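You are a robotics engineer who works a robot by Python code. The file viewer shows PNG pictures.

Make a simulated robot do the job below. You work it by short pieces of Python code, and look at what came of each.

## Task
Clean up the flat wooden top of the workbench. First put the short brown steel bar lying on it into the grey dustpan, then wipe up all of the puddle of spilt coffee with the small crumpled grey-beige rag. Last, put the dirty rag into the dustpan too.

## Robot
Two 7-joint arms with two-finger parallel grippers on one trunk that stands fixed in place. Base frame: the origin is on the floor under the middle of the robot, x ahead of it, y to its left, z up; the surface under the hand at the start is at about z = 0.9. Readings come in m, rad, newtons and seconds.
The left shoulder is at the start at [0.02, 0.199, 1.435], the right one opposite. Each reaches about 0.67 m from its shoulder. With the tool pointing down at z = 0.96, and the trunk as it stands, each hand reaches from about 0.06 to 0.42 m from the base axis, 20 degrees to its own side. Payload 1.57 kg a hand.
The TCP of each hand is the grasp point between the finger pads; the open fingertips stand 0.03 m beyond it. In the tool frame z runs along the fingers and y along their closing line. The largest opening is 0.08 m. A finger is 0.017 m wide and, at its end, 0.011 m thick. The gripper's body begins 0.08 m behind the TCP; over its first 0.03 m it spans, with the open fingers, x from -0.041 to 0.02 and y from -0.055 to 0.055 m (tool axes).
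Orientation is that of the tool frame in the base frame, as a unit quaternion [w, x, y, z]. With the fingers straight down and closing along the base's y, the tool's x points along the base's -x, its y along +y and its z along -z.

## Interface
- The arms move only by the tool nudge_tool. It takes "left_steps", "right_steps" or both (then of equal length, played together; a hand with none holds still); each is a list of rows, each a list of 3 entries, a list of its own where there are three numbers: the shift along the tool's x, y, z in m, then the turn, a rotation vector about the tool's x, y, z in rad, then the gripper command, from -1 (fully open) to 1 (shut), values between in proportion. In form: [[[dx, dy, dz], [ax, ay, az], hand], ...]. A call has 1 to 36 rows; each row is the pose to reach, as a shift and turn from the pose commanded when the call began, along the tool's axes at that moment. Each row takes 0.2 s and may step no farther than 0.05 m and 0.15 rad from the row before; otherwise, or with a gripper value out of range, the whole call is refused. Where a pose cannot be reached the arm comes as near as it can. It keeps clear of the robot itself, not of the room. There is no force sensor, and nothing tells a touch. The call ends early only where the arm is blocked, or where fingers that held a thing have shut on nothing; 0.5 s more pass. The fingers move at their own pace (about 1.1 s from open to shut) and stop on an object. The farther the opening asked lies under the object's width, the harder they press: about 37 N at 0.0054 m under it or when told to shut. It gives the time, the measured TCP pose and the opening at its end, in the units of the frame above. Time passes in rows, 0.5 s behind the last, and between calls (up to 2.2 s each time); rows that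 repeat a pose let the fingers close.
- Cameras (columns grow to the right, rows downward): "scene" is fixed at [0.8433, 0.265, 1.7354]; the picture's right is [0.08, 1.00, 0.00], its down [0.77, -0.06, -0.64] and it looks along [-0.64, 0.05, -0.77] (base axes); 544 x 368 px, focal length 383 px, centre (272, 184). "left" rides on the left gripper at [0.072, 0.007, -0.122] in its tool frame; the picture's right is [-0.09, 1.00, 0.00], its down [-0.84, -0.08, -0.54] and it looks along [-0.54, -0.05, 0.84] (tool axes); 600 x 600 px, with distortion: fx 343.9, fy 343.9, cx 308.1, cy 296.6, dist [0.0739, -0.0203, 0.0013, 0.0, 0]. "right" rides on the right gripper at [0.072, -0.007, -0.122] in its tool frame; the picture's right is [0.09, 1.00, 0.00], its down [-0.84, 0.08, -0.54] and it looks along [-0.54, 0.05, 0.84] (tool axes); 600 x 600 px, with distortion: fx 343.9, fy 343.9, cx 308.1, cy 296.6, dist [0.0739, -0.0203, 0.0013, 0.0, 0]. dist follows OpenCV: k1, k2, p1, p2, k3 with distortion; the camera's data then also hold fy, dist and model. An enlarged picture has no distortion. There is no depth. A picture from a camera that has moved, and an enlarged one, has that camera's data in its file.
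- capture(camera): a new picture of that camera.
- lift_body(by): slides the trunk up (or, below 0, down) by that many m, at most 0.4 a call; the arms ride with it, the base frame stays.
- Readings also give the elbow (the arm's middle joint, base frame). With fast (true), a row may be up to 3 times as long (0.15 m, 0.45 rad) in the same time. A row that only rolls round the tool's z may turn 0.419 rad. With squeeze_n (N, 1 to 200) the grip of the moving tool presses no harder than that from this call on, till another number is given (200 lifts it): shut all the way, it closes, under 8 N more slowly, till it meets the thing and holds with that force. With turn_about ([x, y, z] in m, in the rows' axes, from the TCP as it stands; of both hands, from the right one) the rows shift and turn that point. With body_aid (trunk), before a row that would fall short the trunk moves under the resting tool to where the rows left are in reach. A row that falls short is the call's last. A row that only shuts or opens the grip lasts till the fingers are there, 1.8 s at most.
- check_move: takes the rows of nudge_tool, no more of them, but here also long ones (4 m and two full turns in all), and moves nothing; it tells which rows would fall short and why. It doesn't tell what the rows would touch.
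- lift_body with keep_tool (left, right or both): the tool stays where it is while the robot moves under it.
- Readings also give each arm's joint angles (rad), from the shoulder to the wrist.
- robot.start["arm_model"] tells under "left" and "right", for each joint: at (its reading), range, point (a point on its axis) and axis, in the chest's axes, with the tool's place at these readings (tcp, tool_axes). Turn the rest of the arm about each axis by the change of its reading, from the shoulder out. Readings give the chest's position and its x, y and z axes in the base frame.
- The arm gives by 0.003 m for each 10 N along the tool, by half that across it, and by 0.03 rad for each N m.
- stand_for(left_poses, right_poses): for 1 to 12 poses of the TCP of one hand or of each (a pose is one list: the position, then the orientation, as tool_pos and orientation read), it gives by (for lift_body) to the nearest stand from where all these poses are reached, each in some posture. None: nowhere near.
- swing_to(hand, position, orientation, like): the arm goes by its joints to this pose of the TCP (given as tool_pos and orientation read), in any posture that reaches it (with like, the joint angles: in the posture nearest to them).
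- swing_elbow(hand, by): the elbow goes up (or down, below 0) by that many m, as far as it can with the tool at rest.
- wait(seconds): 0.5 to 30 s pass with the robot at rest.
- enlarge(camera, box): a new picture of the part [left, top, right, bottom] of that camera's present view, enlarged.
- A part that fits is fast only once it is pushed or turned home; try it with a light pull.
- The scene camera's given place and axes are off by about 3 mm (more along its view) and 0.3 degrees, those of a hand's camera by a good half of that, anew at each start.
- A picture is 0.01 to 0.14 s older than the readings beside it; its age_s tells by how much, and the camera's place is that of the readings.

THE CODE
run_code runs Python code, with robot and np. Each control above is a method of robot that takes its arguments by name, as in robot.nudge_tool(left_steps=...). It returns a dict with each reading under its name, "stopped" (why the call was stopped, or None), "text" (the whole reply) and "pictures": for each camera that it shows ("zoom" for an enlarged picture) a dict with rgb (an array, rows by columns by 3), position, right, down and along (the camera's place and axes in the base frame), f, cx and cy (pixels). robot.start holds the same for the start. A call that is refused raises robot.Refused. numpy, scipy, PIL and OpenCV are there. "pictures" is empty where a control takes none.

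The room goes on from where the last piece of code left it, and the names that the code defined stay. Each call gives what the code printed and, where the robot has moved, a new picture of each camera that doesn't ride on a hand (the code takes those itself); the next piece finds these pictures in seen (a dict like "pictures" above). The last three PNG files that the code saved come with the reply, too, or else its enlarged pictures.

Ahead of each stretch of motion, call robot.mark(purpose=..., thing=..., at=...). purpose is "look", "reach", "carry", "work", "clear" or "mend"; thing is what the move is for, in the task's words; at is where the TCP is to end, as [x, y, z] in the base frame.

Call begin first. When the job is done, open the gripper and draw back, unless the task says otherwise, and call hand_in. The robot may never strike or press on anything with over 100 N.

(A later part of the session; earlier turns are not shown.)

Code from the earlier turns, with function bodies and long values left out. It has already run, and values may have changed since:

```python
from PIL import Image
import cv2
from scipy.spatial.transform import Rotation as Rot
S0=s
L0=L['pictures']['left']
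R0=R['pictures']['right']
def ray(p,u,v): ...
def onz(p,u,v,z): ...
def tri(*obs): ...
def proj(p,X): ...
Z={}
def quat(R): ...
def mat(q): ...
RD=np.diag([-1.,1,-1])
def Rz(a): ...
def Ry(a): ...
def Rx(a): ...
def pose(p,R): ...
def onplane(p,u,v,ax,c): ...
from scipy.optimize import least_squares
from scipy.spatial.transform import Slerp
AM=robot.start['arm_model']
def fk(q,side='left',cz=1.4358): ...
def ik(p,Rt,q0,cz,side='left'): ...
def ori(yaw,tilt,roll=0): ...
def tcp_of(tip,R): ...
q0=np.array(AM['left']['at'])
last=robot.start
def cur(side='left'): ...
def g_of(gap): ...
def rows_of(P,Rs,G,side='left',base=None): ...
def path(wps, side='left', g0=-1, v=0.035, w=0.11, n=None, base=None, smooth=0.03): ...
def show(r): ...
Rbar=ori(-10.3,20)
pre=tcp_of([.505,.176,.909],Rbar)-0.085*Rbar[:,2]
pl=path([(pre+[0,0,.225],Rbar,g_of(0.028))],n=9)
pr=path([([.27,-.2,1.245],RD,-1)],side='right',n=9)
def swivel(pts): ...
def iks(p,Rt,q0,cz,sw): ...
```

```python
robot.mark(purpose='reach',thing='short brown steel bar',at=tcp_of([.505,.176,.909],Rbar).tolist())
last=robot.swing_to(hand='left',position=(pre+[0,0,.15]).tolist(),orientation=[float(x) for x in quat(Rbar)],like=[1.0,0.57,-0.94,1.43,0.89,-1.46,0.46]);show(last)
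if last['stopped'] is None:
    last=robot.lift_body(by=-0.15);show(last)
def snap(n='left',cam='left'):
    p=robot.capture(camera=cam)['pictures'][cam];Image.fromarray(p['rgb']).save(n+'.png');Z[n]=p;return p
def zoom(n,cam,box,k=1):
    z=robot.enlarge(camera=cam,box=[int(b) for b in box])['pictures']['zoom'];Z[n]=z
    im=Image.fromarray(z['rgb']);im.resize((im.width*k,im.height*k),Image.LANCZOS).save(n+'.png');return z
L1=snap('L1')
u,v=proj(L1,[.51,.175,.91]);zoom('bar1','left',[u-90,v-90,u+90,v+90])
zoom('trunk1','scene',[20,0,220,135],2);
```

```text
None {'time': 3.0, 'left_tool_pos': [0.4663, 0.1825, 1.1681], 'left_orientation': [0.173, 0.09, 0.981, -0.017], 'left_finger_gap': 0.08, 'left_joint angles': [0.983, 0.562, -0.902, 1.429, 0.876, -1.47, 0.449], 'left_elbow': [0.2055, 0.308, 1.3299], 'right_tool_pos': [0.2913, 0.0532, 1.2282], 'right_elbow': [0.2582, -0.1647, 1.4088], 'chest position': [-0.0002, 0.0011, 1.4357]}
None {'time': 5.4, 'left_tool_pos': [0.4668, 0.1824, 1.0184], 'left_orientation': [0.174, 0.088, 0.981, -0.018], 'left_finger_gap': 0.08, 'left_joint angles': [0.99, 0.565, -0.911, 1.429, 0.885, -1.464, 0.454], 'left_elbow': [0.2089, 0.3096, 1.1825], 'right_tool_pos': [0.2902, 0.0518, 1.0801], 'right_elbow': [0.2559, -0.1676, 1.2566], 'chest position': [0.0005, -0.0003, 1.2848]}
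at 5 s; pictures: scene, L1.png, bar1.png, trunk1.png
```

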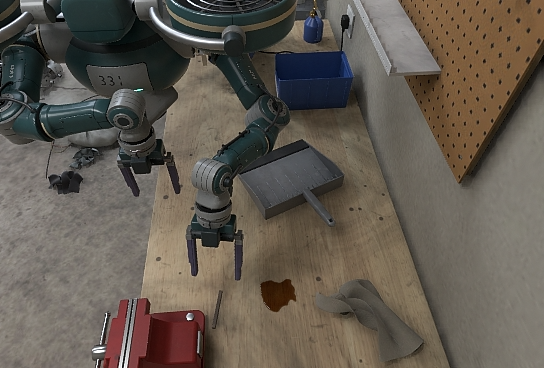

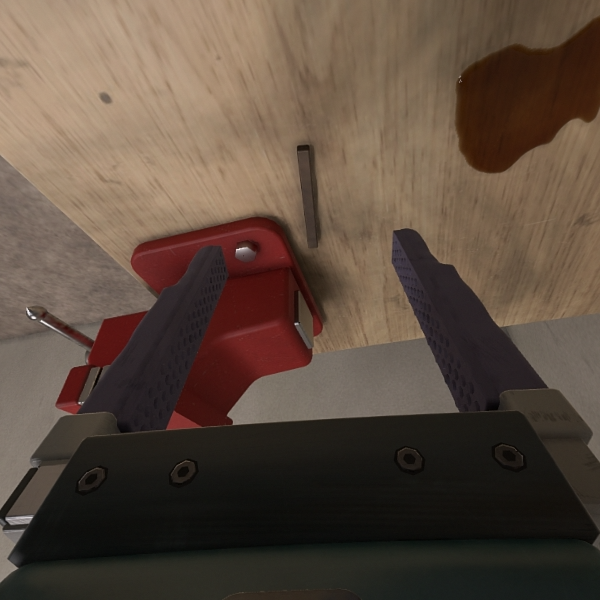

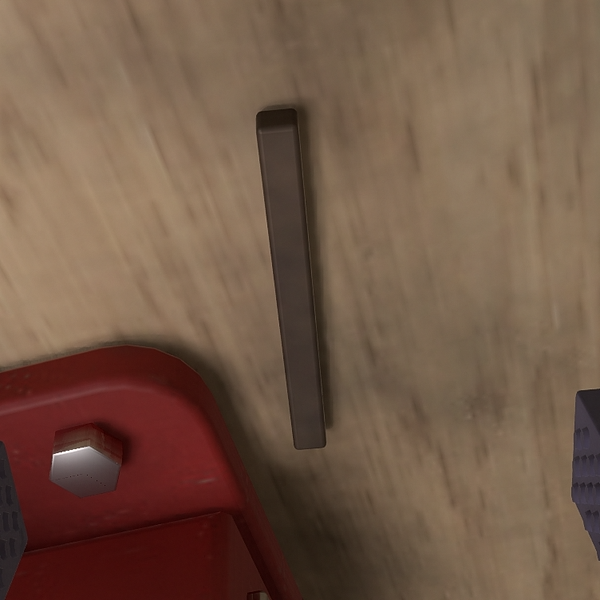

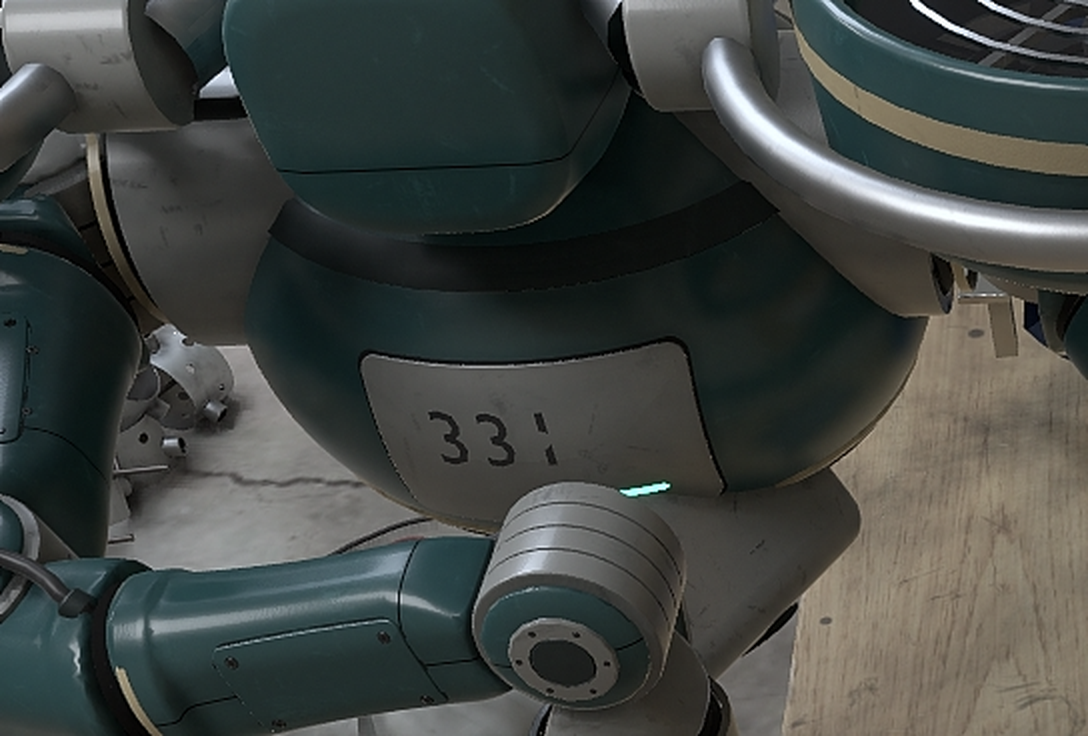

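```python
def shifted(p,d):
    q=dict(p);q['position']=np.array(p['position'])+d;return q
T0=shifted(Z['trunk'],np.array([0,0,-.15]));T1=Z['trunk1']
for a,b in (((787,205),(860,522)),((712,290),(797,604)),((630,355),(745,655)),((663,212),(758,546)),((620,146),(722,495))):
    print(tri((T0,a[0]/2,a[1]/2),(T1,b[0]/2,b[1]/2)))
print('bar near',tri((Z['bar1'],277,125),(Z['barL'],284,110),(Z['barR'],375,126)),tri((Z['bar1'],277,125),(Z['bar'],276,83)),tri((Z['bar1'],277,125),(Z['barL'],284,110)))
print('bar far',tri((Z['bar1'],310,447),(Z['barL'],288,345),(Z['barR'],258,382)),tri((Z['bar1'],310,447),(Z['bar'],239,277)),tri((Z['bar1'],310,447),(Z['barL'],288,345)))
print('knot',tri((L1,105,98),(R0,322.5,245.5),(S0,540/3,819.5/3)))
print('width',np.linalg.norm(onz(Z['bar1'],259,150,.912)-onz(Z['bar1'],299,148,.912)))
print('plate',[onz(Z['bar1'],u,v,.919).round(3) for u,v in ((140,365),(190,385),(215,430),(245,500))])
# orthophotos at trial heights, to compare the wood grain
def ortho(p,z,xr,yr,res=0.001):
    xs=np.arange(xr[0],xr[1],res);ys=np.arange(yr[0],yr[1],res);X,Y=np.meshgrid(xs,ys,indexing='ij')
    uv=proj(p,np.c_[X.ravel(),Y.ravel(),np.full(X.size,z)])
    return cv2.remap(p['rgb'],uv[0].reshape(X.shape).astype('f4')-.5,uv[1].reshape(X.shape).astype('f4')-.5,cv2.INTER_CUBIC)
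def hp(im):
    g=cv2.cvtColor(im,cv2.COLOR_RGB2GRAY).astype('f4');return cv2.GaussianBlur(g,(0,0),1.2)-cv2.GaussianBlur(g,(0,0),8)
for zz in (.898,.902,.906,.91):
    a=hp(ortho(L1,zz,(.41,.56),(.2,.34)))
    print(zz,[np.round(cv2.phaseCorrelate(a,hp(ortho(p,zz,(.41,.56),(.2,.34))),cv2.createHanningWindow(a.shape[::-1],cv2.CV_32F))[0],1) for p in (L0,Z['pud'])])
```

```text
(array([0.08  , 0.0992, 1.1626]), [0.0001, 0.0001])
(array([0.1239, 0.074 , 1.1542]), [0.0, 0.0])
(array([0.1403, 0.0464, 1.1399]), [0.0042, 0.0042])
(array([0.1258, 0.0649, 1.1872]), [0.0002, 0.0002])
(array([0.1211, 0.055 , 1.2101]), [0.0001, 0.0001])
bar near (array([0.4702, 0.1818, 0.9118]), [0.0011, 0.001, 0.0013]) (array([0.4698, 0.1796, 0.9138]), [0.0015, 0.0015]) (array([0.4764, 0.1796, 0.9026]), [0.0004, 0.0004])
bar far (array([0.5506, 0.167 , 0.9129]), [0.0008, 0.0009, 0.0006]) (array([0.5511, 0.1648, 0.9124]), [0.0012, 0.0012]) (array([0.5583, 0.1645, 0.9046]), [0.0003, 0.0003])
knot (array([0.416 , 0.0847, 0.9071]), [0.0025, 0.0024, 0.0033])
width 0.0074138498228341196
plate [array([0.511, 0.139, 0.919]), array([0.519, 0.147, 0.919]), array([0.533, 0.148, 0.919]), array([0.557, 0.148, 0.919])]
0.898 [array([0.1, 0.2]), array([ -3.6, -11.2])]
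0.902 [array([ 1.5, -0.2]), array([-2.1, -6.7])]
0.906 [array([ 3.6, -0.2]), array([-1.1, -2.8])]
0.91 [array([ 4.9, -0.1]), array([-0.1,  0.9])]
at 5 s; pictures: none, as the robot has not moved
```

```python
R1=robot.capture(camera='right')['pictures']['right']
Z['Sw']=robot.enlarge(camera='scene',box=[240,225,430,368])['pictures']['zoom']
views={'L0':L0,'R0':R0,'S':S0,'L1':L1,'R1':R1,'Sw':Z['Sw']}
def woodmask(im):
    h=cv2.cvtColor(cv2.GaussianBlur(im,(0,0),2),cv2.COLOR_RGB2HSV);return (h[...,0]>8)&(h[...,0]<26)&(h[...,1]>45)&(h[...,2]>40)
XR,YR=(0.1,0.72),(0.0,0.63)
def matches(views,pairs,z0=.905,W=22,step=25):
    O={k:ortho(p,z0,XR,YR) for k,p in views.items()};H={k:hp(o) for k,o in O.items()};M={k:woodmask(o) for k,o in O.items()}
    out=[];s=12
    for a,b in pairs:
        n=0
        for i in range(W+s,O[a].shape[0]-W-s,step):
            for j in range(W+s,O[a].shape[1]-W-s,step):
                if M[a][i-W-6:i+W+6,j-W-6:j+W+6].mean()<.97 or M[b][i-W-6:i+W+6,j-W-6:j+W+6].mean()<.97: continue
                c=cv2.matchTemplate(H[b][i-W-s:i+W+s,j-W-s:j+W+s],H[a][i-W:i+W,j-W:j+W],cv2.TM_CCOEFF_NORMED)
                y,x=np.unravel_index(c.argmax(),c.shape)
                if c.max()<.7 or min(x,y)==0 or max(x,y)==2*s: continue
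                dy=y-s+.5*(c[y-1,x]-c[y+1,x])/(c[y-1,x]-2*c[y,x]+c[y+1,x]);dx=x-s+.5*(c[y,x-1]-c[y,x+1])/(c[y,x-1]-2*c[y,x]+c[y,x+1])
                Xa=np.array([XR[0]+i*.001,YR[0]+j*.001,z0]);Xb=Xa+[dy*.001,dx*.001,0]
                out.append((a,b,ray(views[a],*proj(views[a],Xa))[1],ray(views[b],*proj(views[b],Xb))[1]));n+=1
        print(a,b,n,end='; ')
    return out
ms=matches(views,[('L0','R0'),('L0','S'),('R0','S'),('L1','L0'),('L1','S'),('L1','R0'),('L1','Sw'),('L0','Sw'),('R1','R0'),('R1','L0'),('R1','S'),('R1','L1')])
def bundle(views,ms):
    names=[k for k in views if k[0]!='S']
    def cams(x):
        C={}
        for k,p in views.items():
            A=np.array([p['right'],p['down'],p['along']]).T;m=x[1+6*'LRS'.index(k[0]):][:6]
            e=x[19+6*names.index(k):][:6] if k in names else np.zeros(6)
            C[k]=(p['position']+A@m[:3]+e[:3],Rot.from_rotvec(A@m[3:]+e[3:]).as_matrix())
        return C
    sig=np.r_[[.0018]*3,[.003]*3,[.0018]*3,[.003]*3,[.003,.003,.006],[.005]*3,np.tile([.0007]*3+[.003]*3,len(names))]
    grp={}
    for a,b,da,db in ms: grp.setdefault((a,b),[]).append((da,db))
    grp={k:np.array(v) for k,v in grp.items()}
    def f(x):
        C=cams(x);r=[]
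        for (a,b),D in grp.items():
            Xs=[]
            for k,d in ((a,D[:,0]),(b,D[:,1])):
                o,Rm=C[k];d=d@Rm.T;Xs.append(o+d*((x[0]-o[2])/d[:,2])[:,None])
            e=(Xs[0]-Xs[1])[:,:2].ravel()/.0005;r.append(e/(1+e*e/2)**.25)
        return np.concatenate(r+[x[1:]/sig])
    r=least_squares(f,np.r_[.905,np.zeros(len(sig))],x_scale=.001)
    print('\nz',r.x[0],'+-',np.sqrt(np.linalg.inv(r.jac.T@r.jac)[0,0]),'rms',np.sqrt((r.fun[:-len(sig)]**2).mean()));print(r.x[1:].reshape(-1,6).round(4))
    return r.x,cams(r.x)
bx,C=bundle(views,ms)
def corr(p,k):
    q=dict(p);o,Rm=C[k];q['position']=o
    for a in ('right','down','along'): q[a]=Rm@np.array(p[a])
    return q
print(tri((corr(Z['bar1'],'L1'),277,125),(corr(Z['barL'],'L0'),284,110),(corr(Z['barR'],'R0'),375,126),(corr(Z['bar'],'S'),276,83)))
print(tri((corr(Z['bar1'],'L1'),310,447),(corr(Z['barL'],'L0'),288,345),(corr(Z['barR'],'R0'),258,382),(corr(Z['bar'],'S'),239,277)))
p,Rm=cur()
for sy in (-1,1):
    for sx in (-1,1): 
        X=p+Rm@np.array([sx*.0085,sy*.04,.03]);print(proj(L1,X).round(1),proj(corr(L1,'L1'),X).round(1))
zoom('tips','left',[180,140,440,400]);
```

```text
L0 R0 123; L0 S 216; R0 S 137; L1 L0 39; L1 S 41; L1 R0 21; L1 Sw 19; L0 Sw 83; R1 R0 92; R1 L0 74; R1 S 85; R1 L1 17; 
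z 0.9021023186865079 +- 0.0016687229864145374 rms 0.46604684055204926
[[-0.0002 -0.0004 -0.0016  0.0008 -0.0003  0.0005]
 [-0.0011  0.0008 -0.0006  0.0019 -0.001  -0.0012]
 [ 0.001   0.0021 -0.0002 -0.0023  0.0028  0.0007]
 [ 0.0005 -0.0003 -0.0001 -0.0003  0.0014 -0.0004]
 [ 0.001  -0.0004 -0.0003 -0.001   0.0003  0.0001]
 [-0.0007  0.0004  0.      0.0004 -0.0006 -0.0001]
 [-0.001   0.0003  0.0004 -0.0007  0.0014  0.0004]]
(array([0.4716, 0.1806, 0.9078]), [0.0003, 0.0004, 0.0001, 0.0001])
(array([0.5536, 0.1656, 0.9081]), [0.0, 0.0006, 0.0001, 0.0005])
[231.  272.4] [232.  274.4]
[223.3 241.1] [224.4 243.7]
[391.3 259.2] [390.1 261.3]
[392.8 226.3] [391.5 229. ]
at 5 s; pictures: tips.png
```

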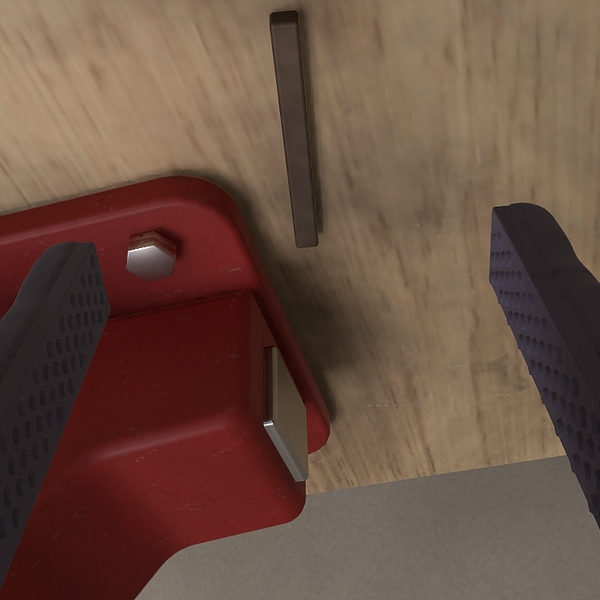

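```python
Rbar=ori(-10.4,18);gb=tcp_of([.510,.1738,.9042],Rbar)
P,Rs,G=path([(gb,Rbar,0)],n=8)
G=[g_of(.022)]*len(P)
rows=rows_of(P+[P[-1]],Rs+[Rs[-1]],G+[1])
c=robot.check_move(left_steps=rows)['text'];print(c)
if 'would fall short' not in c:
    robot.mark(purpose='reach',thing='short brown steel bar',at=gb.tolist())
    last=robot.nudge_tool(left_steps=rows);show(last);print(gb)
    snap('L2');zoom('s2','scene',[170,260,270,345]);
```

```text
every row is in reach
None {'time': 8.3, 'left_tool_pos': [0.5, 0.1754, 0.9305], 'left_orientation': [0.154, 0.091, 0.984, -0.012], 'left_finger_gap': 0.0067, 'left_joint angles': [1.0, 0.293, -0.962, 0.799, 0.833, -1.159, 0.206], 'left_elbow': [0.2264, 0.2473, 1.1701], 'right_tool_pos': [0.2903, 0.0518, 1.0796], 'right_elbow': [0.2559, -0.1676, 1.2566], 'chest position': [0.0005, -0.0003, 1.2848]}
[0.50088179 0.1754735  0.9327317 ]
at 8 s; pictures: scene, L2.png, s2.png
```

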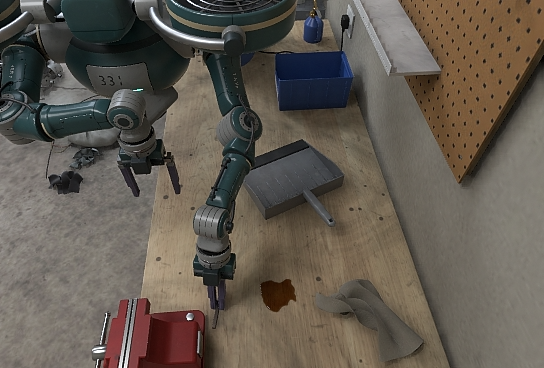

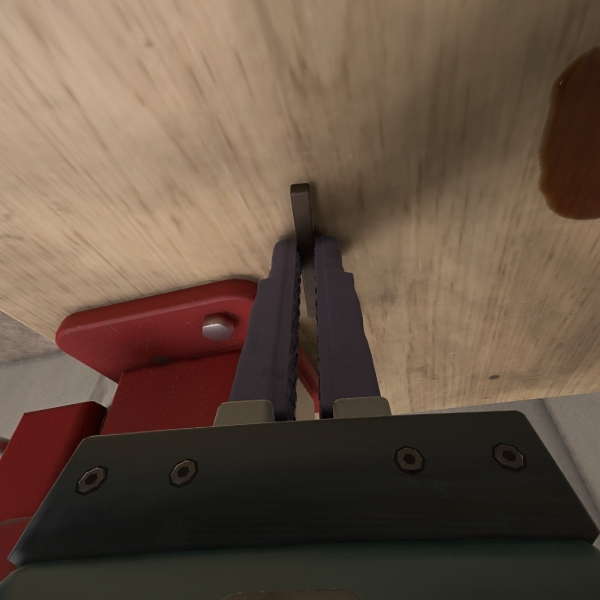

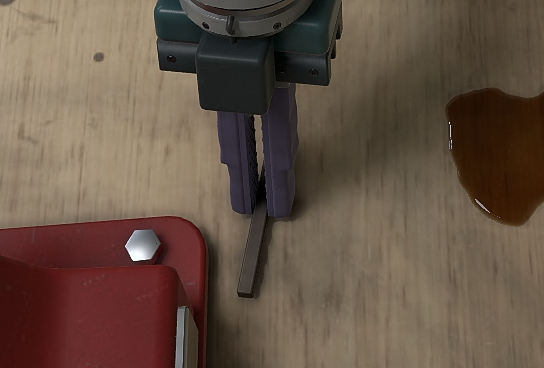

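```python
def apply_row(base,row):
    p,R_=base;return p+R_@np.array(row[0]),R_@Rot.from_rotvec(row[1]).as_matrix()
CMD=apply_row((pre,ori(-10.3,20)),rows[-1]);print(CMD[0],quat(CMD[1]))
PS=corr(Z['panS'],'S');L0c=corr(L0,'L0');Sc=corr(S0,'S')
for a,b in (((157,197),(271,69)),((190,184),(293,54)),((223,171),(318,38)),((256,157),(341,21)),((186,276),(294,180)),((462,156),(499,58))):
    print(tri((PS,*a),(L0c,*b)))
print('lip',onz(PS,68,126,.901).round(3),onz(PS,316,32,.901).round(3))
Rb=CMD[1]
drop=tcp_of([.16,.372,.9075],Rb)
wp=[(tcp_of([.497,.178,.965],Rb),Rb,1),(tcp_of([.33,.29,.99],Rb),Rb,1),(tcp_of([.165,.372,.985],Rb),Rb,1),(drop,Rb,1)]
P,Rs,G=path(wp,g0=1,base=CMD,v=0.034,smooth=0.025)
print([(p+.03*Rb[:,2]).round(3).tolist() for p in P])
rows=rows_of(P,Rs,G,base=CMD);print(robot.check_move(left_steps=rows)['text'])
```

```text
[0.50024886 0.17653868 0.93130913] [np.float64(0.15479297605076076), np.float64(0.08990468627499963), np.float64(0.9837773427252415), np.float64(-0.01176528332022454)]
(array([0.1694, 0.2812, 0.9046]), [0.0007, 0.0007])
(array([0.1582, 0.3081, 0.9049]), [0.0004, 0.0004])
(array([0.147 , 0.3363, 0.9052]), [0.001, 0.001])
(array([0.1356, 0.363 , 0.9069]), [0.0004, 0.0004])
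(array([0.2813, 0.2967, 0.9503]), [0.0002, 0.0002])
(array([0.1843, 0.5168, 0.9499]), [0.0004, 0.0004])
lip [0.084 0.211 0.901] [-0.012  0.432  0.901]
[[0.507, 0.176, 0.915], [0.501, 0.177, 0.944], [0.487, 0.185, 0.964], [0.462, 0.202, 0.97], [0.435, 0.219, 0.974], [0.409, 0.237, 0.978], [0.382, 0.255, 0.982], [0.356, 0.273, 0.986], [0.329, 0.29, 0.989], [0.3, 0.305, 0.989], [0.271, 0.319, 0.988], [0.243, 0.333, 0.987], [0.214, 0.348, 0.986], [0.185, 0.362, 0.985], [0.166, 0.371, 0.973], [0.162, 0.372, 0.943], [0.161, 0.372, 0.917], [0.16, 0.372, 0.908]]
every row is in reach
at 8 s; pictures: scene
```

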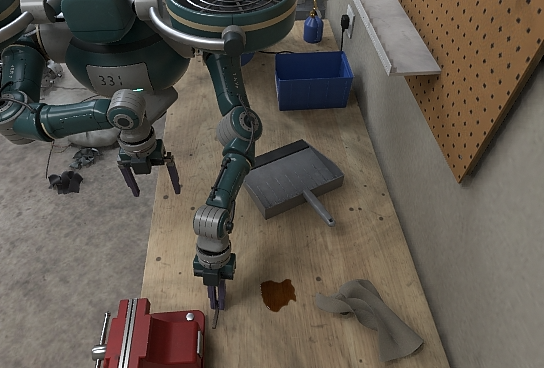

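```python
def go(P,Rs,G,check=True,**kw):
    global last,CMD
    rows=rows_of(P,Rs,G,base=CMD)
    if check:
        c=robot.check_move(left_steps=rows)['text']
        if 'fall short' in c: print('NOT MOVED',c);return False
    last=robot.nudge_tool(left_steps=rows,**kw);show(last)
    CMD=apply_row(CMD,rows[-1]);print('cmd',CMD[0].round(4),'err',(cur()[0]-CMD[0]).round(4),Rot.from_matrix(cur()[1]@CMD[1].T).as_rotvec().round(3))
    if last['stopped']: print(last['text'])
    return last['stopped'] is None
drop=tcp_of([.16,.372,.9082],Rb);wp[-1]=(drop,Rb,1)
robot.mark(purpose='carry',thing='short brown steel bar',at=drop.tolist())
go(*path(wp,g0=1,base=CMD,v=0.034,smooth=0.025))
snap('L3');zoom('s3','scene',[220,130,360,235]);
```

```text
None {'time': 13.1, 'left_tool_pos': [0.1507, 0.3727, 0.9375], 'left_orientation': [0.154, 0.091, 0.984, -0.012], 'left_finger_gap': 0.0067, 'left_joint angles': [-0.817, 0.405, 0.77, 2.248, 0.913, -1.421, -0.443], 'left_elbow': [-0.1225, 0.311, 1.1271], 'right_tool_pos': [0.2902, 0.0519, 1.0796], 'right_elbow': [0.2562, -0.1646, 1.2583], 'chest position': [0.0005, -0.0003, 1.285]}
cmd [0.1509 0.3735 0.9368] err [-0.0002 -0.0008  0.0007] [ 0.     0.002 -0.002]
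at 13 s; pictures: scene, L3.png, s3.png
```

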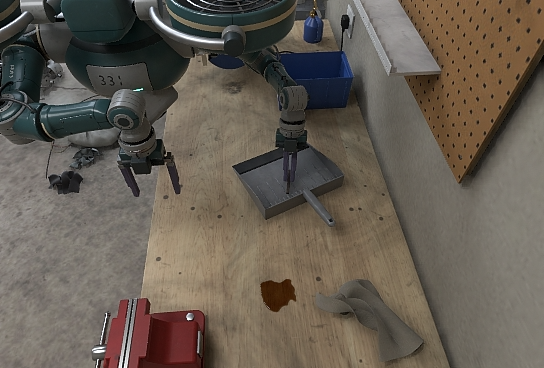

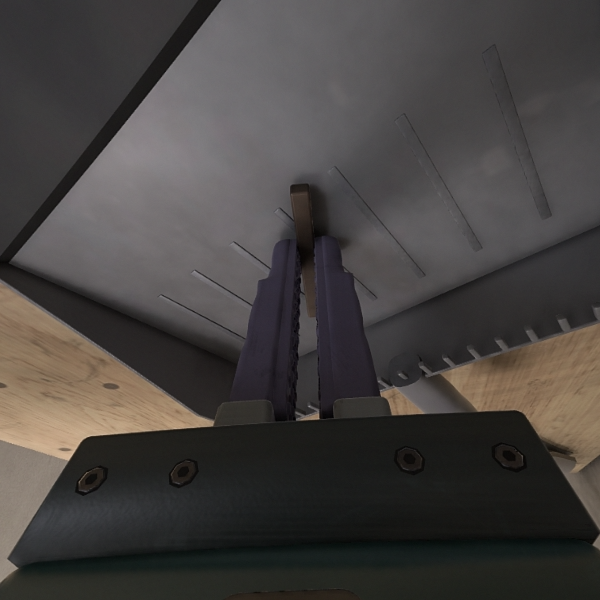

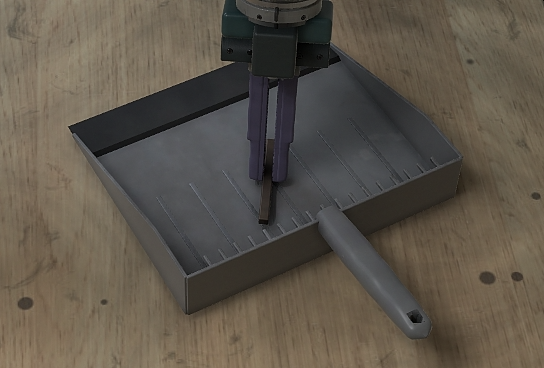

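```python
robot.mark(purpose='clear',thing='short brown steel bar',at=CMD[0].tolist())
go([CMD[0]],[CMD[1]],[g_of(.026)],check=False)
Rrag=ori(30,40);prer=tcp_of([.475,.462,1.085],Rrag)
Rm_=ori(8,24)
wp=[(tcp_of([.17,.372,.99],Rb),Rb,g_of(.035)),(tcp_of([.31,.41,1.035],Rm_),Rm_,-1),(prer,Rrag,-1)]
robot.mark(purpose='reach',thing='small crumpled grey-beige rag',at=tcp_of([.54,.50,.91],Rrag).tolist())
if go(*path(wp,g0=g_of(.026),base=CMD,v=0.036,smooth=0.03)):
    ZA=snap('L4');u,v=proj(ZA,[.55,.49,.92]);zoom('rag4','left',[u-130,v-130,u+130,v+130])
    last=robot.lift_body(by=-0.09);show(last);CMD=(CMD[0]+[0,0,-.09],CMD[1])
    snap('L5')
```

```text
None {'time': 13.8, 'left_tool_pos': [0.1508, 0.3727, 0.9374], 'left_orientation': [0.154, 0.091, 0.984, -0.012], 'left_finger_gap': 0.0256, 'left_joint angles': [-0.817, 0.405, 0.77, 2.248, 0.913, -1.421, -0.443], 'left_elbow': [-0.1225, 0.311, 1.1271], 'right_tool_pos': [0.2906, 0.0532, 1.0786], 'right_elbow': [0.2579, -0.1643, 1.2559], 'chest position': [0.0005, -0.0003, 1.285]}
cmd [0.1509 0.3735 0.9368] err [-0.0001 -0.0008  0.0006] [ 0.     0.002 -0.002]
None {'time': 17.0, 'left_tool_pos': [0.4576, 0.4524, 1.1088], 'left_orientation': [0.329, -0.241, 0.909, 0.087], 'left_finger_gap': 0.0802, 'left_joint angles': [0.696, 0.92, -0.248, 1.499, 0.6, -1.438, 0.557], 'left_elbow': [0.1356, 0.3874, 1.1876], 'right_tool_pos': [0.2905, 0.0532, 1.0786], 'right_elbow': [0.2579, -0.1643, 1.2559], 'chest position': [0.0005, -0.0003, 1.2851]}
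cmd [0.4583 0.4524 1.108 ] err [-0.0007  0.      0.0008] [-0.002  0.003 -0.005]
Traceback (most recent call last):
  File "code16", line 9, in <module>
    ZA=snap('L4');u,v=proj(ZA,[.55,.49,.92]);zoom('rag4','left',[u-130,v-130,u+130,v+130])
                                             ~~~~^^^^^^^^^^^^^^^^^^^^^^^^^^^^^^^^^^^^^^^^^
  File "code10", line 9, in zoom
    z=robot.enlarge(camera=cam,box=[int(b) for b in box])['pictures']['zoom'];Z[n]=z
      ~~~~~~~~~~~~~^^^^^^^^^^^^^^^^^^^^^^^^^^^^^^^^^^^^^^
Refused: -19 is not a number from 0 to 600
at 17 s; pictures: scene, L4.png
```

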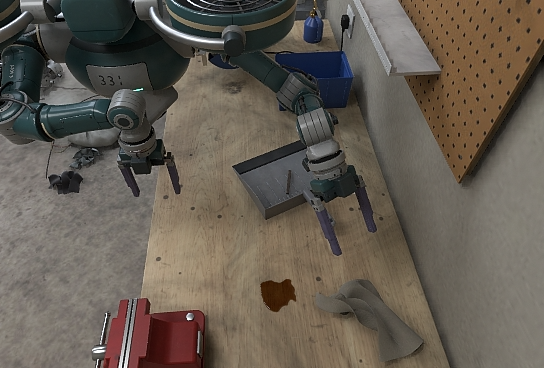

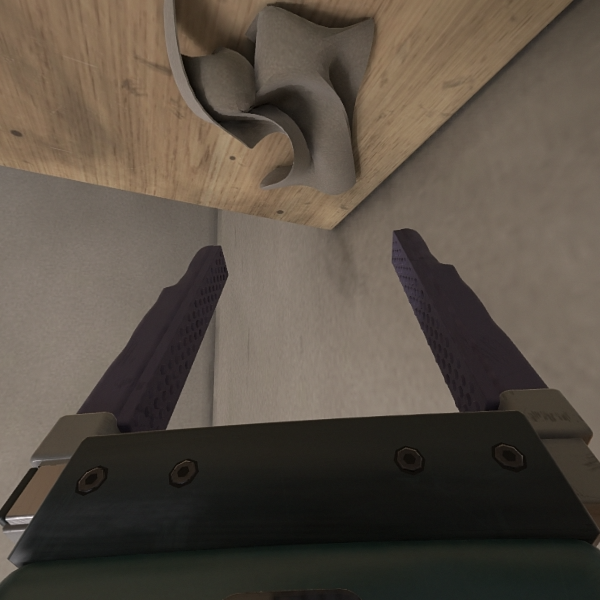

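```python
zoom('rag4','left',[150,0,390,240],2);zoom('ragS','scene',[305,265,435,368],2)
R2=snap('R2','right');u,v=proj(R2,[.55,.49,.92]);print(u,v)
```

```text
648.5721659127832 430.46910798238196
at 17 s; pictures: rag4.png, ragS.png, R2.png
```

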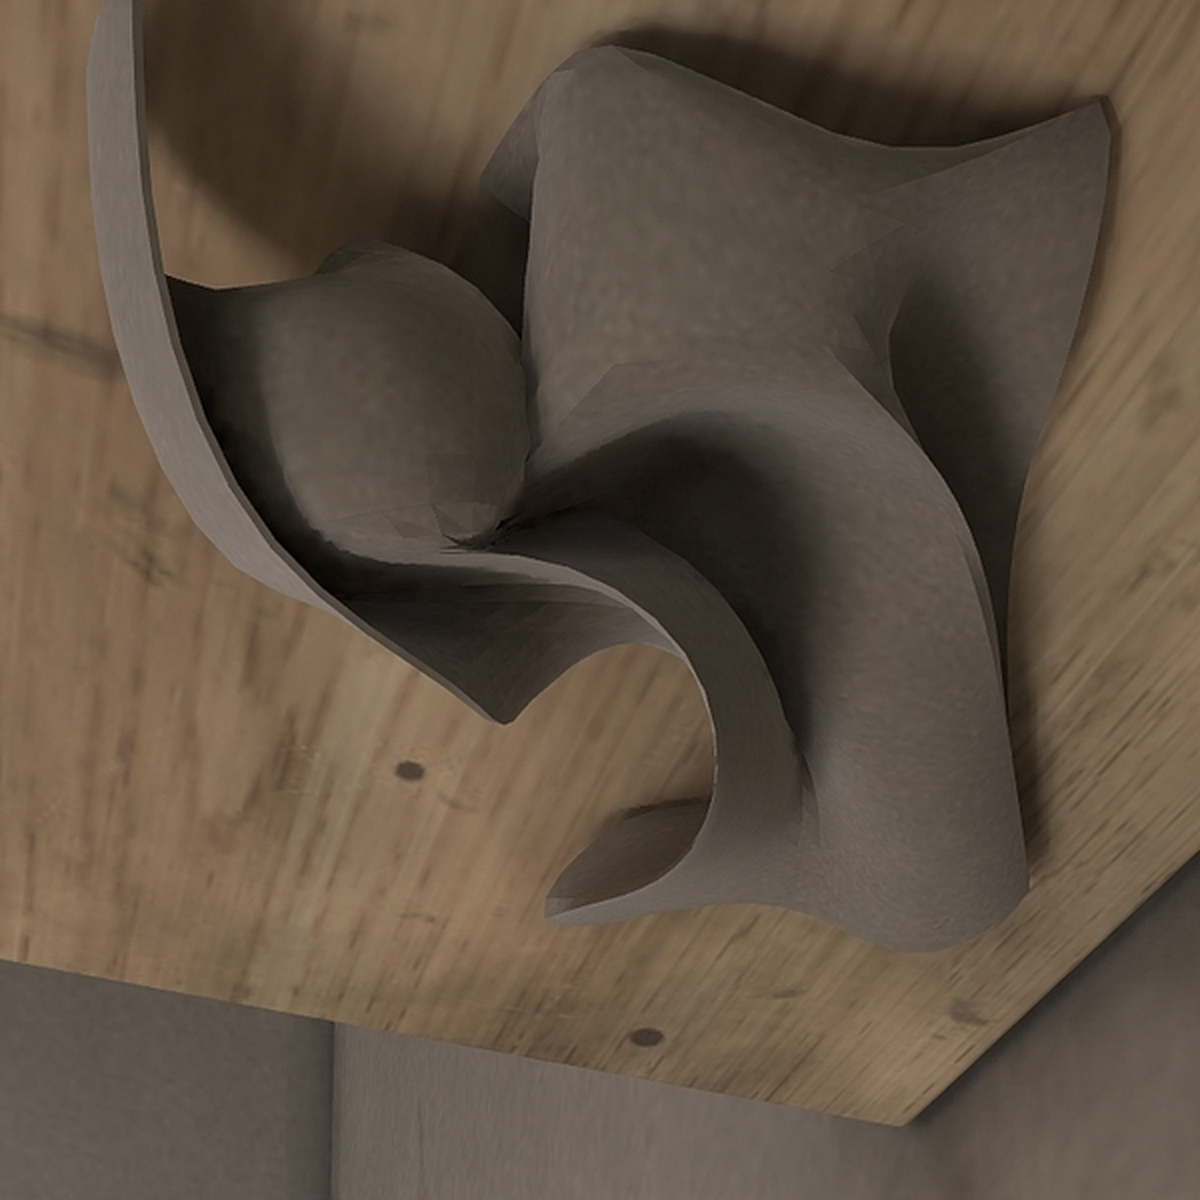

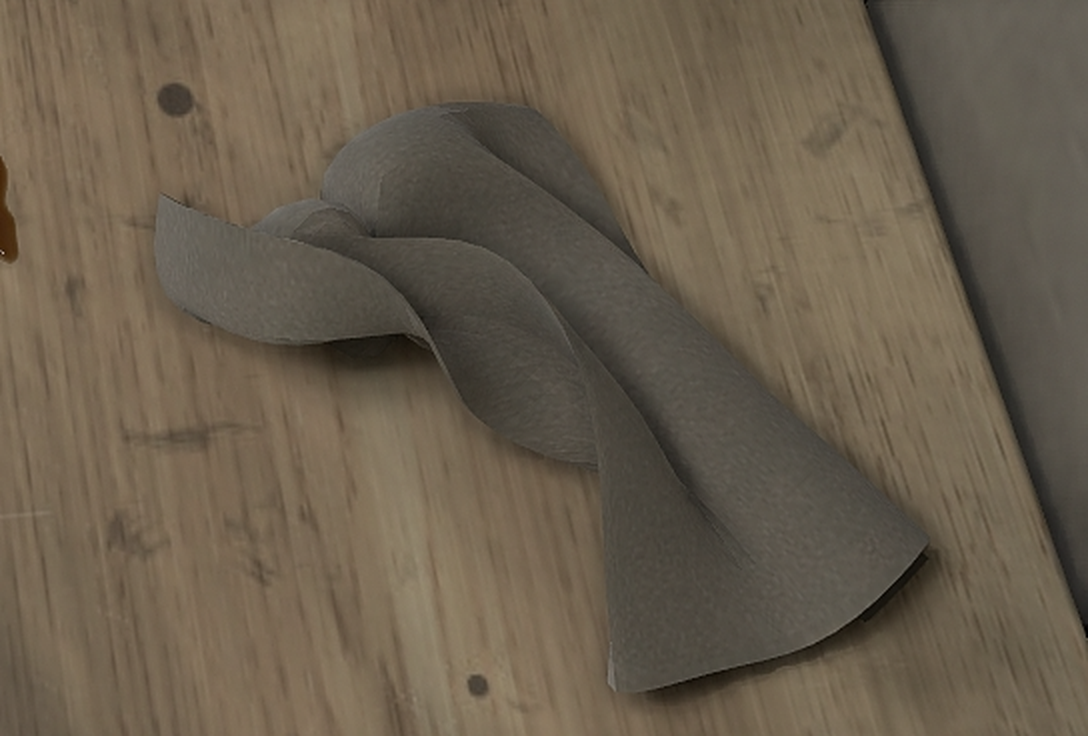

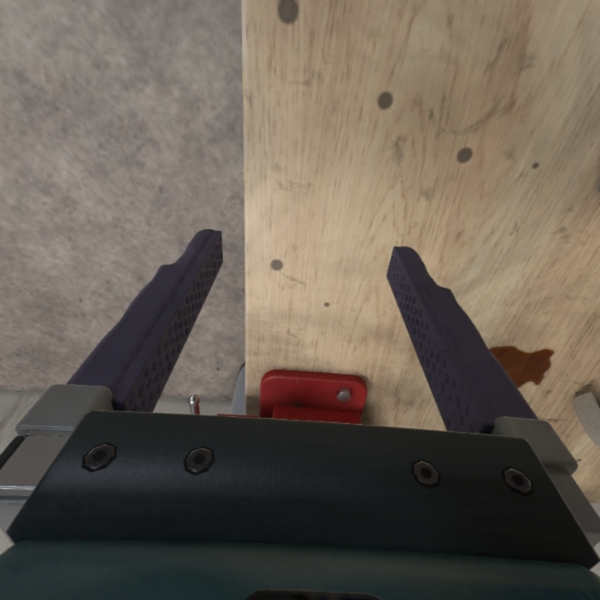

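```python
def corrL(p):
    A=np.array([p['right'],p['down'],p['along']]).T;m=bx[1:7];q=dict(p);q['position']=p['position']+A@m[:3];Rm=Rot.from_rotvec(A@m[3:]).as_matrix()
    for a in ('right','down','along'): q[a]=Rm@np.array(p[a])
    return q
A4=corrL(Z['rag4']);AS=corr(Z['ragS'],'S');AR=corr(Z['ragR'],'R0')
def t2(a,s): return tri((A4,a[0]/2,a[1]/2),(AS,s[0]/2,s[1]/2))
print('knot',t2((409,770),(478,685)))
print('far corner',t2((547,915),(612,688)),t2((547,900),(610,658)))
print('near-left corner',t2((1103,98),(530,106)))
print('far-left corner',t2((1028,888),(928,548)))
print('crease centre',t2((497,540),(370,236)))
print('edge bend',t2((505,722),(425,320)),tri((A4,505/2,722/2),(AR,375,422)))
print('tail tip',tri((AS,163/2,195/2),(AR,186,135)))
print('near tip',tri((A4,482/2,182/2),(AR,294,175)))
print('near top',tri((A4,570/2,65/2),(AR,350,122)))
print('bulge near',tri((A4,365/2,238/2),(AR,240,211)))
print('ridge',t2((620,365),(385,175)),t2((840,360),(465,115)))
def curve(a,pa,pts,pb):
    pts=np.array(pts,float);t=np.linspace(0,len(pts)-1,200);Q=np.c_[np.interp(t,range(len(pts)),pts[:,0]),np.interp(t,range(len(pts)),pts[:,1])]
    return min((tri((pa,*a),(pb,*q)) for q in Q),key=lambda r:r[1][0])
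edge=np.array([(372,237),(450,238),(500,258),(545,295),(580,360),(597,440),(607,600)])/2
for a in ((560,565),(640,605),(690,660),(717,760),(695,850)): print(a,curve((a[0]/2,a[1]/2),A4,edge,AS))
print('foot',[onz(A4,u/2,v/2,.902).round(3).tolist() for u,v in ((215,288),(365,238),(482,182),(610,45),(860,140),(1103,98),(1040,440),(1005,650),(640,643),(690,660))])
print('footS',[onz(AS,u/2,v/2,.902).round(3).tolist() for u,v in ((200,320),(360,355),(470,410),(590,467),(640,260),(780,410))])
```

```text
knot (array([0.643 , 0.4649, 0.9017]), [0.0006, 0.0006])
far corner (array([0.652 , 0.4974, 0.9233]), [0.0, 0.0]) (array([0.6449, 0.4966, 0.9251]), [0.0017, 0.0017])
near-left corner (array([0.4704, 0.5213, 0.9032]), [0.0012, 0.0012])
far-left corner (array([0.6188, 0.6029, 0.9113]), [0.0004, 0.0004])
crease centre (array([0.5296, 0.4495, 0.9533]), [0.0002, 0.0002])
edge bend (array([0.5581, 0.459 , 0.959 ]), [0.0001, 0.0001]) (array([0.5629, 0.4605, 0.9546]), [0.0001, 0.0001])
tail tip (array([0.4964, 0.3962, 0.917 ]), [0.0001, 0.0001])
near tip (array([0.5148, 0.4431, 0.9049]), [0.0001, 0.0001])
near top (array([0.4943, 0.4492, 0.9062]), [0.0002, 0.0002])
bulge near (array([0.5255, 0.4288, 0.91  ]), [0.0, 0.0])
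ridge (array([0.5061, 0.4603, 0.9413]), [0.0007, 0.0007]) (array([0.4908, 0.4871, 0.9454]), [0.0016, 0.0016])
(560, 565) (array([0.5307, 0.4592, 0.953 ]), [0.0001, 0.0001])
(640, 605) (array([0.5324, 0.4722, 0.9541]), [0.0, 0.0])
(690, 660) (array([0.5384, 0.4827, 0.9555]), [0.0001, 0.0001])
(717, 760) (array([0.5519, 0.493 , 0.9608]), [0.0, 0.0])
(695, 850) (array([0.5602, 0.4919, 0.9727]), [0.0, 0.0])
foot [[0.548, 0.411, 0.902], [0.532, 0.43, 0.902], [0.517, 0.444, 0.902], [0.492, 0.454, 0.902], [0.49, 0.491, 0.902], [0.471, 0.521, 0.902], [0.522, 0.544, 0.902], [0.566, 0.564, 0.902], [0.591, 0.497, 0.902], [0.592, 0.507, 0.902]]
footS [[0.531, 0.404, 0.902], [0.546, 0.451, 0.902], [0.566, 0.481, 0.902], [0.585, 0.513, 0.902], [0.523, 0.545, 0.902], [0.573, 0.575, 0.902]]
at 17 s; pictures: none, as the robot has not moved
```

```python
Rrag=ori(39,43);gr=tcp_of([.532,.505,.914],Rrag)
robot.mark(purpose='reach',thing='small crumpled grey-beige rag',at=gr.tolist())
last=robot.lift_body(by=-0.08);show(last);CMD=(CMD[0]+[0,0,-.08],CMD[1])
if last['stopped'] is None:
    go(*path([(tcp_of([.518,.494,.98],Rrag),Rrag,-1),(gr,Rrag,-1)],g0=-1,base=CMD,v=0.025,smooth=0.025))
snap('L6');zoom('s6','scene',[270,200,450,368],2);
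```

```text
None {'time': 18.5, 'left_tool_pos': [0.4581, 0.4529, 1.029], 'left_orientation': [0.329, -0.241, 0.909, 0.087], 'left_finger_gap': 0.0802, 'left_joint angles': [0.693, 0.918, -0.243, 1.501, 0.597, -1.438, 0.553], 'left_elbow': [0.1347, 0.3829, 1.1063], 'right_tool_pos': [0.2909, 0.0532, 0.9984], 'right_elbow': [0.2567, -0.1636, 1.1797], 'chest position': [0.0002, -0.0012, 1.2058]}
None {'time': 20.3, 'left_tool_pos': [0.5162, 0.4921, 0.9364], 'left_orientation': [0.346, -0.309, 0.877, 0.124], 'left_finger_gap': 0.0802, 'left_joint angles': [0.925, 0.627, -0.386, 0.709, 0.311, -0.927, 0.548], 'left_elbow': [0.1958, 0.3323, 1.1049], 'right_tool_pos': [0.291, 0.0532, 0.9981], 'right_elbow': [0.2567, -0.1636, 1.1797], 'chest position': [0.0002, -0.0012, 1.2057]}
cmd [0.5161 0.4921 0.9359] err [ 0.0001 -0.      0.0005] [ 0.004  0.    -0.002]
at 20 s; pictures: scene, L6.png, s6.png
```

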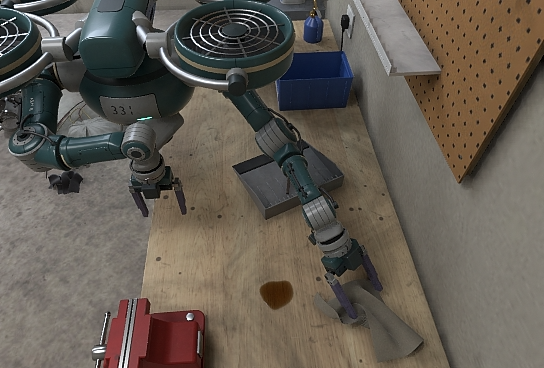

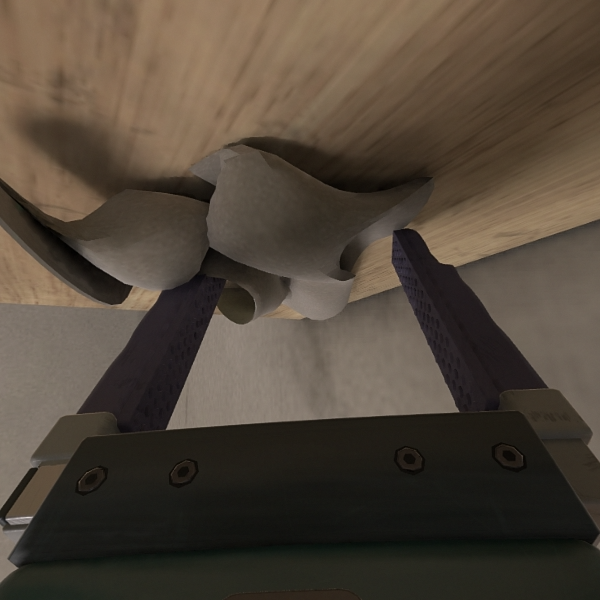

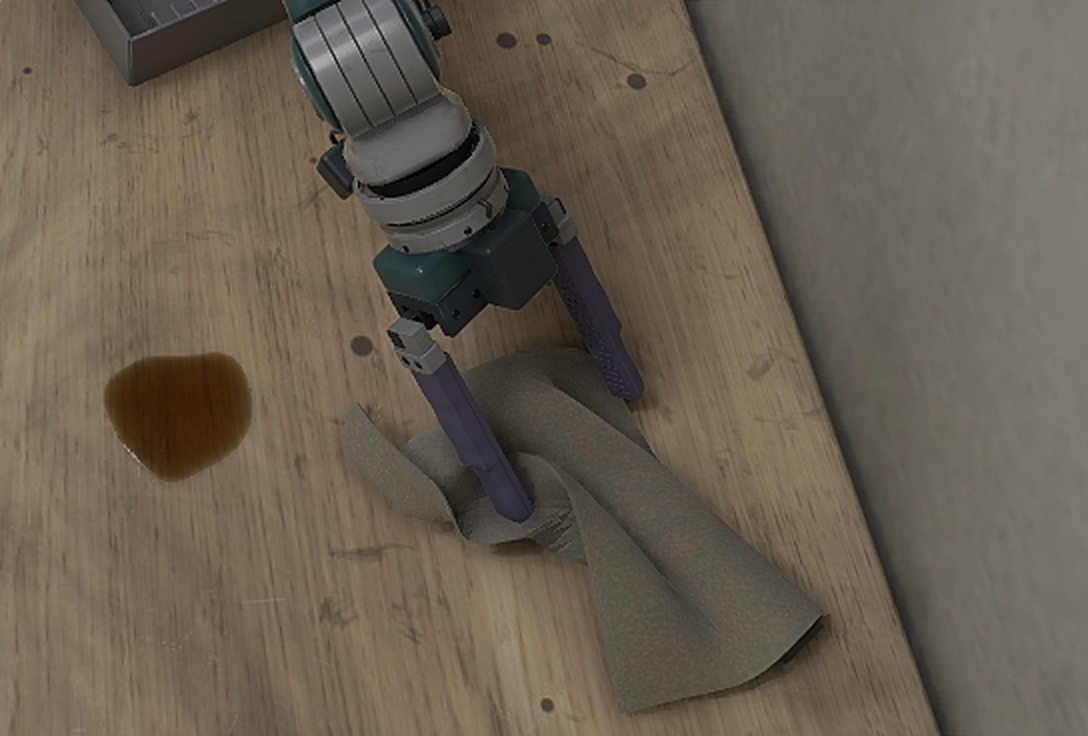

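```python
go([CMD[0]],[CMD[1]],[1],check=False)
snap('L7');zoom('s7','scene',[270,200,450,368],2);
```

```text
None {'time': 23.0, 'left_tool_pos': [0.5154, 0.4928, 0.937], 'left_orientation': [0.347, -0.309, 0.877, 0.124], 'left_finger_gap': 0.0036, 'left_joint angles': [0.92, 0.63, -0.384, 0.717, 0.311, -0.927, 0.55], 'left_elbow': [0.1916, 0.3309, 1.1069], 'right_tool_pos': [0.2911, 0.0534, 0.998], 'right_elbow': [0.2567, -0.1636, 1.1797], 'chest position': [0.0003, -0.0011, 1.2058]}
cmd [0.5161 0.4921 0.9359] err [-0.0007  0.0007  0.0011] [ 0.005 -0.001 -0.002]
at 24 s; pictures: scene, L7.png, s7.png
```

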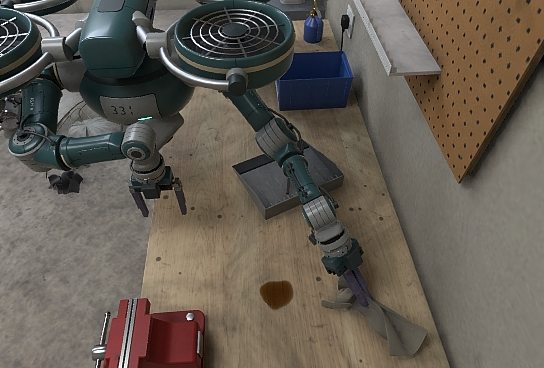

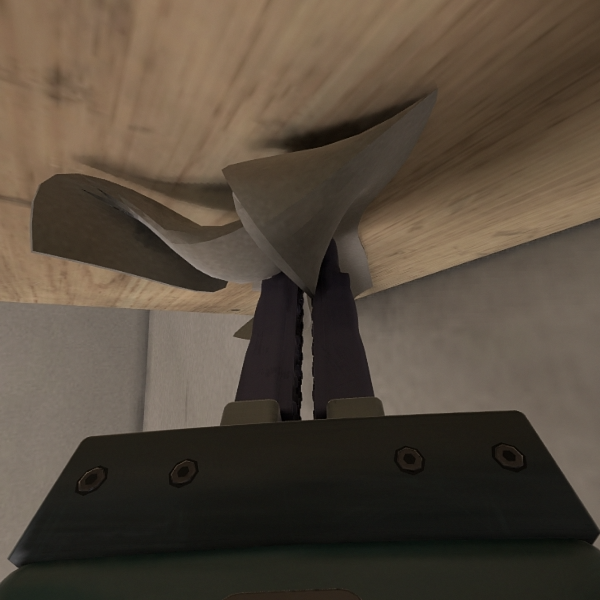

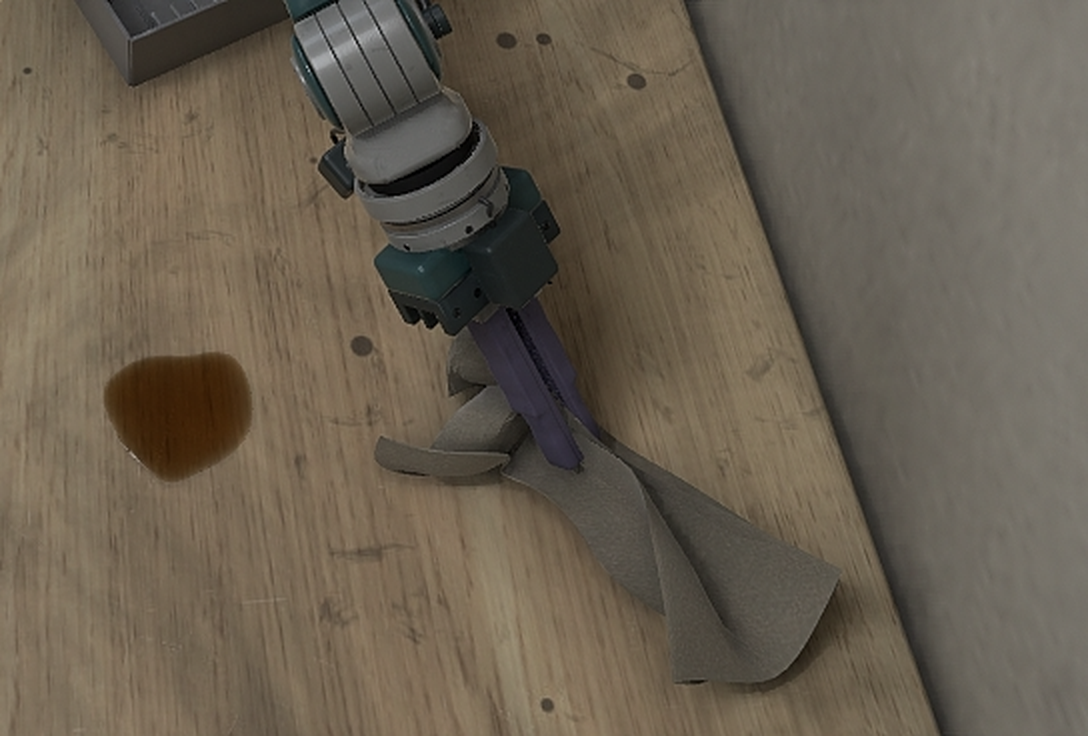

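```python
Rw=ori(24,35)
q=np.array(last['left_joint angles'])
for tip in ([.515,.46,.93],[.497,.40,.909],[.49,.33,.909],[.483,.245,.909],[.44,.26,.909],[.44,.35,.909]):
    q,e,pts=ik(tcp_of(tip,Rw),Rw,q,1.2058);print(tip,q.round(2),pts[3].round(3),swivel(pts).round())
a=tcp_of([.495,.40,.909],Rw);b=tcp_of([.483,.24,.909],Rw)
robot.mark(purpose='carry',thing='small crumpled grey-beige rag',at=a.tolist())
Rm_=ori(33,40)
if go(*path([(tcp_of([.517,.465,.935],Rm_),Rm_,1),(a,Rw,1)],g0=1,base=CMD,v=0.025,smooth=0.025)):
    zoom('s8a','scene',[220,220,420,355],2)
    robot.mark(purpose='work',thing='puddle of spilt coffee',at=b.tolist())
    go(*path([(b,Rw,1)],g0=1,base=CMD,v=0.01))
snap('L8');zoom('s8','scene',[190,220,390,355],2);
```

```text
[0.515, 0.46, 0.93] [ 0.85  0.73 -0.35  0.99  0.59 -1.18  0.28] [0.174 0.352 1.103] 43.0
[0.497, 0.4, 0.909] [ 0.64  0.71 -0.35  1.34  0.5  -1.28  0.54] [0.152 0.349 1.071] 46.0
[0.49, 0.33, 0.909] [ 0.61  0.62 -0.42  1.55  0.37 -1.43  0.72] [0.155 0.328 1.054] 44.0
[0.483, 0.245, 0.909] [ 0.63  0.44 -0.54  1.64  0.21 -1.59  0.88] [0.17  0.289 1.04 ] 39.0
[0.44, 0.26, 0.909] [ 0.48  0.55 -0.48  1.9   0.24 -1.66  0.92] [0.137 0.314 1.03 ] 42.0
[0.44, 0.35, 0.909] [ 0.38  0.76 -0.29  1.81  0.43 -1.47  0.76] [0.109 0.358 1.049] 49.0
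None {'time': 25.4, 'left_tool_pos': [0.4793, 0.3943, 0.9393], 'left_orientation': [0.3, -0.201, 0.93, 0.067], 'left_finger_gap': 0.0036, 'left_joint angles': [0.63, 0.724, -0.342, 1.375, 0.487, -1.288, 0.548], 'left_elbow': [0.1477, 0.3502, 1.071], 'right_tool_pos': [0.2896, 0.0536, 0.9995], 'right_elbow': [0.2557, -0.1634, 1.1778], 'chest position': [0.0018, 0.0008, 1.2059]}
cmd [0.4793 0.393  0.9336] err [0.     0.0013 0.0057] [ 0.009 -0.011  0.008]
None {'time': 29.6, 'left_tool_pos': [0.4698, 0.2344, 0.939], 'left_orientation': [0.301, -0.199, 0.93, 0.067], 'left_finger_gap': 0.0036, 'left_joint angles': [0.646, 0.438, -0.564, 1.655, 0.195, -1.607, 0.902], 'left_elbow': [0.1706, 0.2884, 1.0395], 'right_tool_pos': [0.2898, 0.0537, 0.9997], 'right_elbow': [0.2557, -0.1634, 1.1778], 'chest position': [0.0018, 0.0008, 1.2055]}
cmd [0.4673 0.233  0.9336] err [0.0025 0.0014 0.0054] [ 0.011 -0.013  0.004]
at 30 s; pictures: scene, s8a.png, L8.png, s8.png
```

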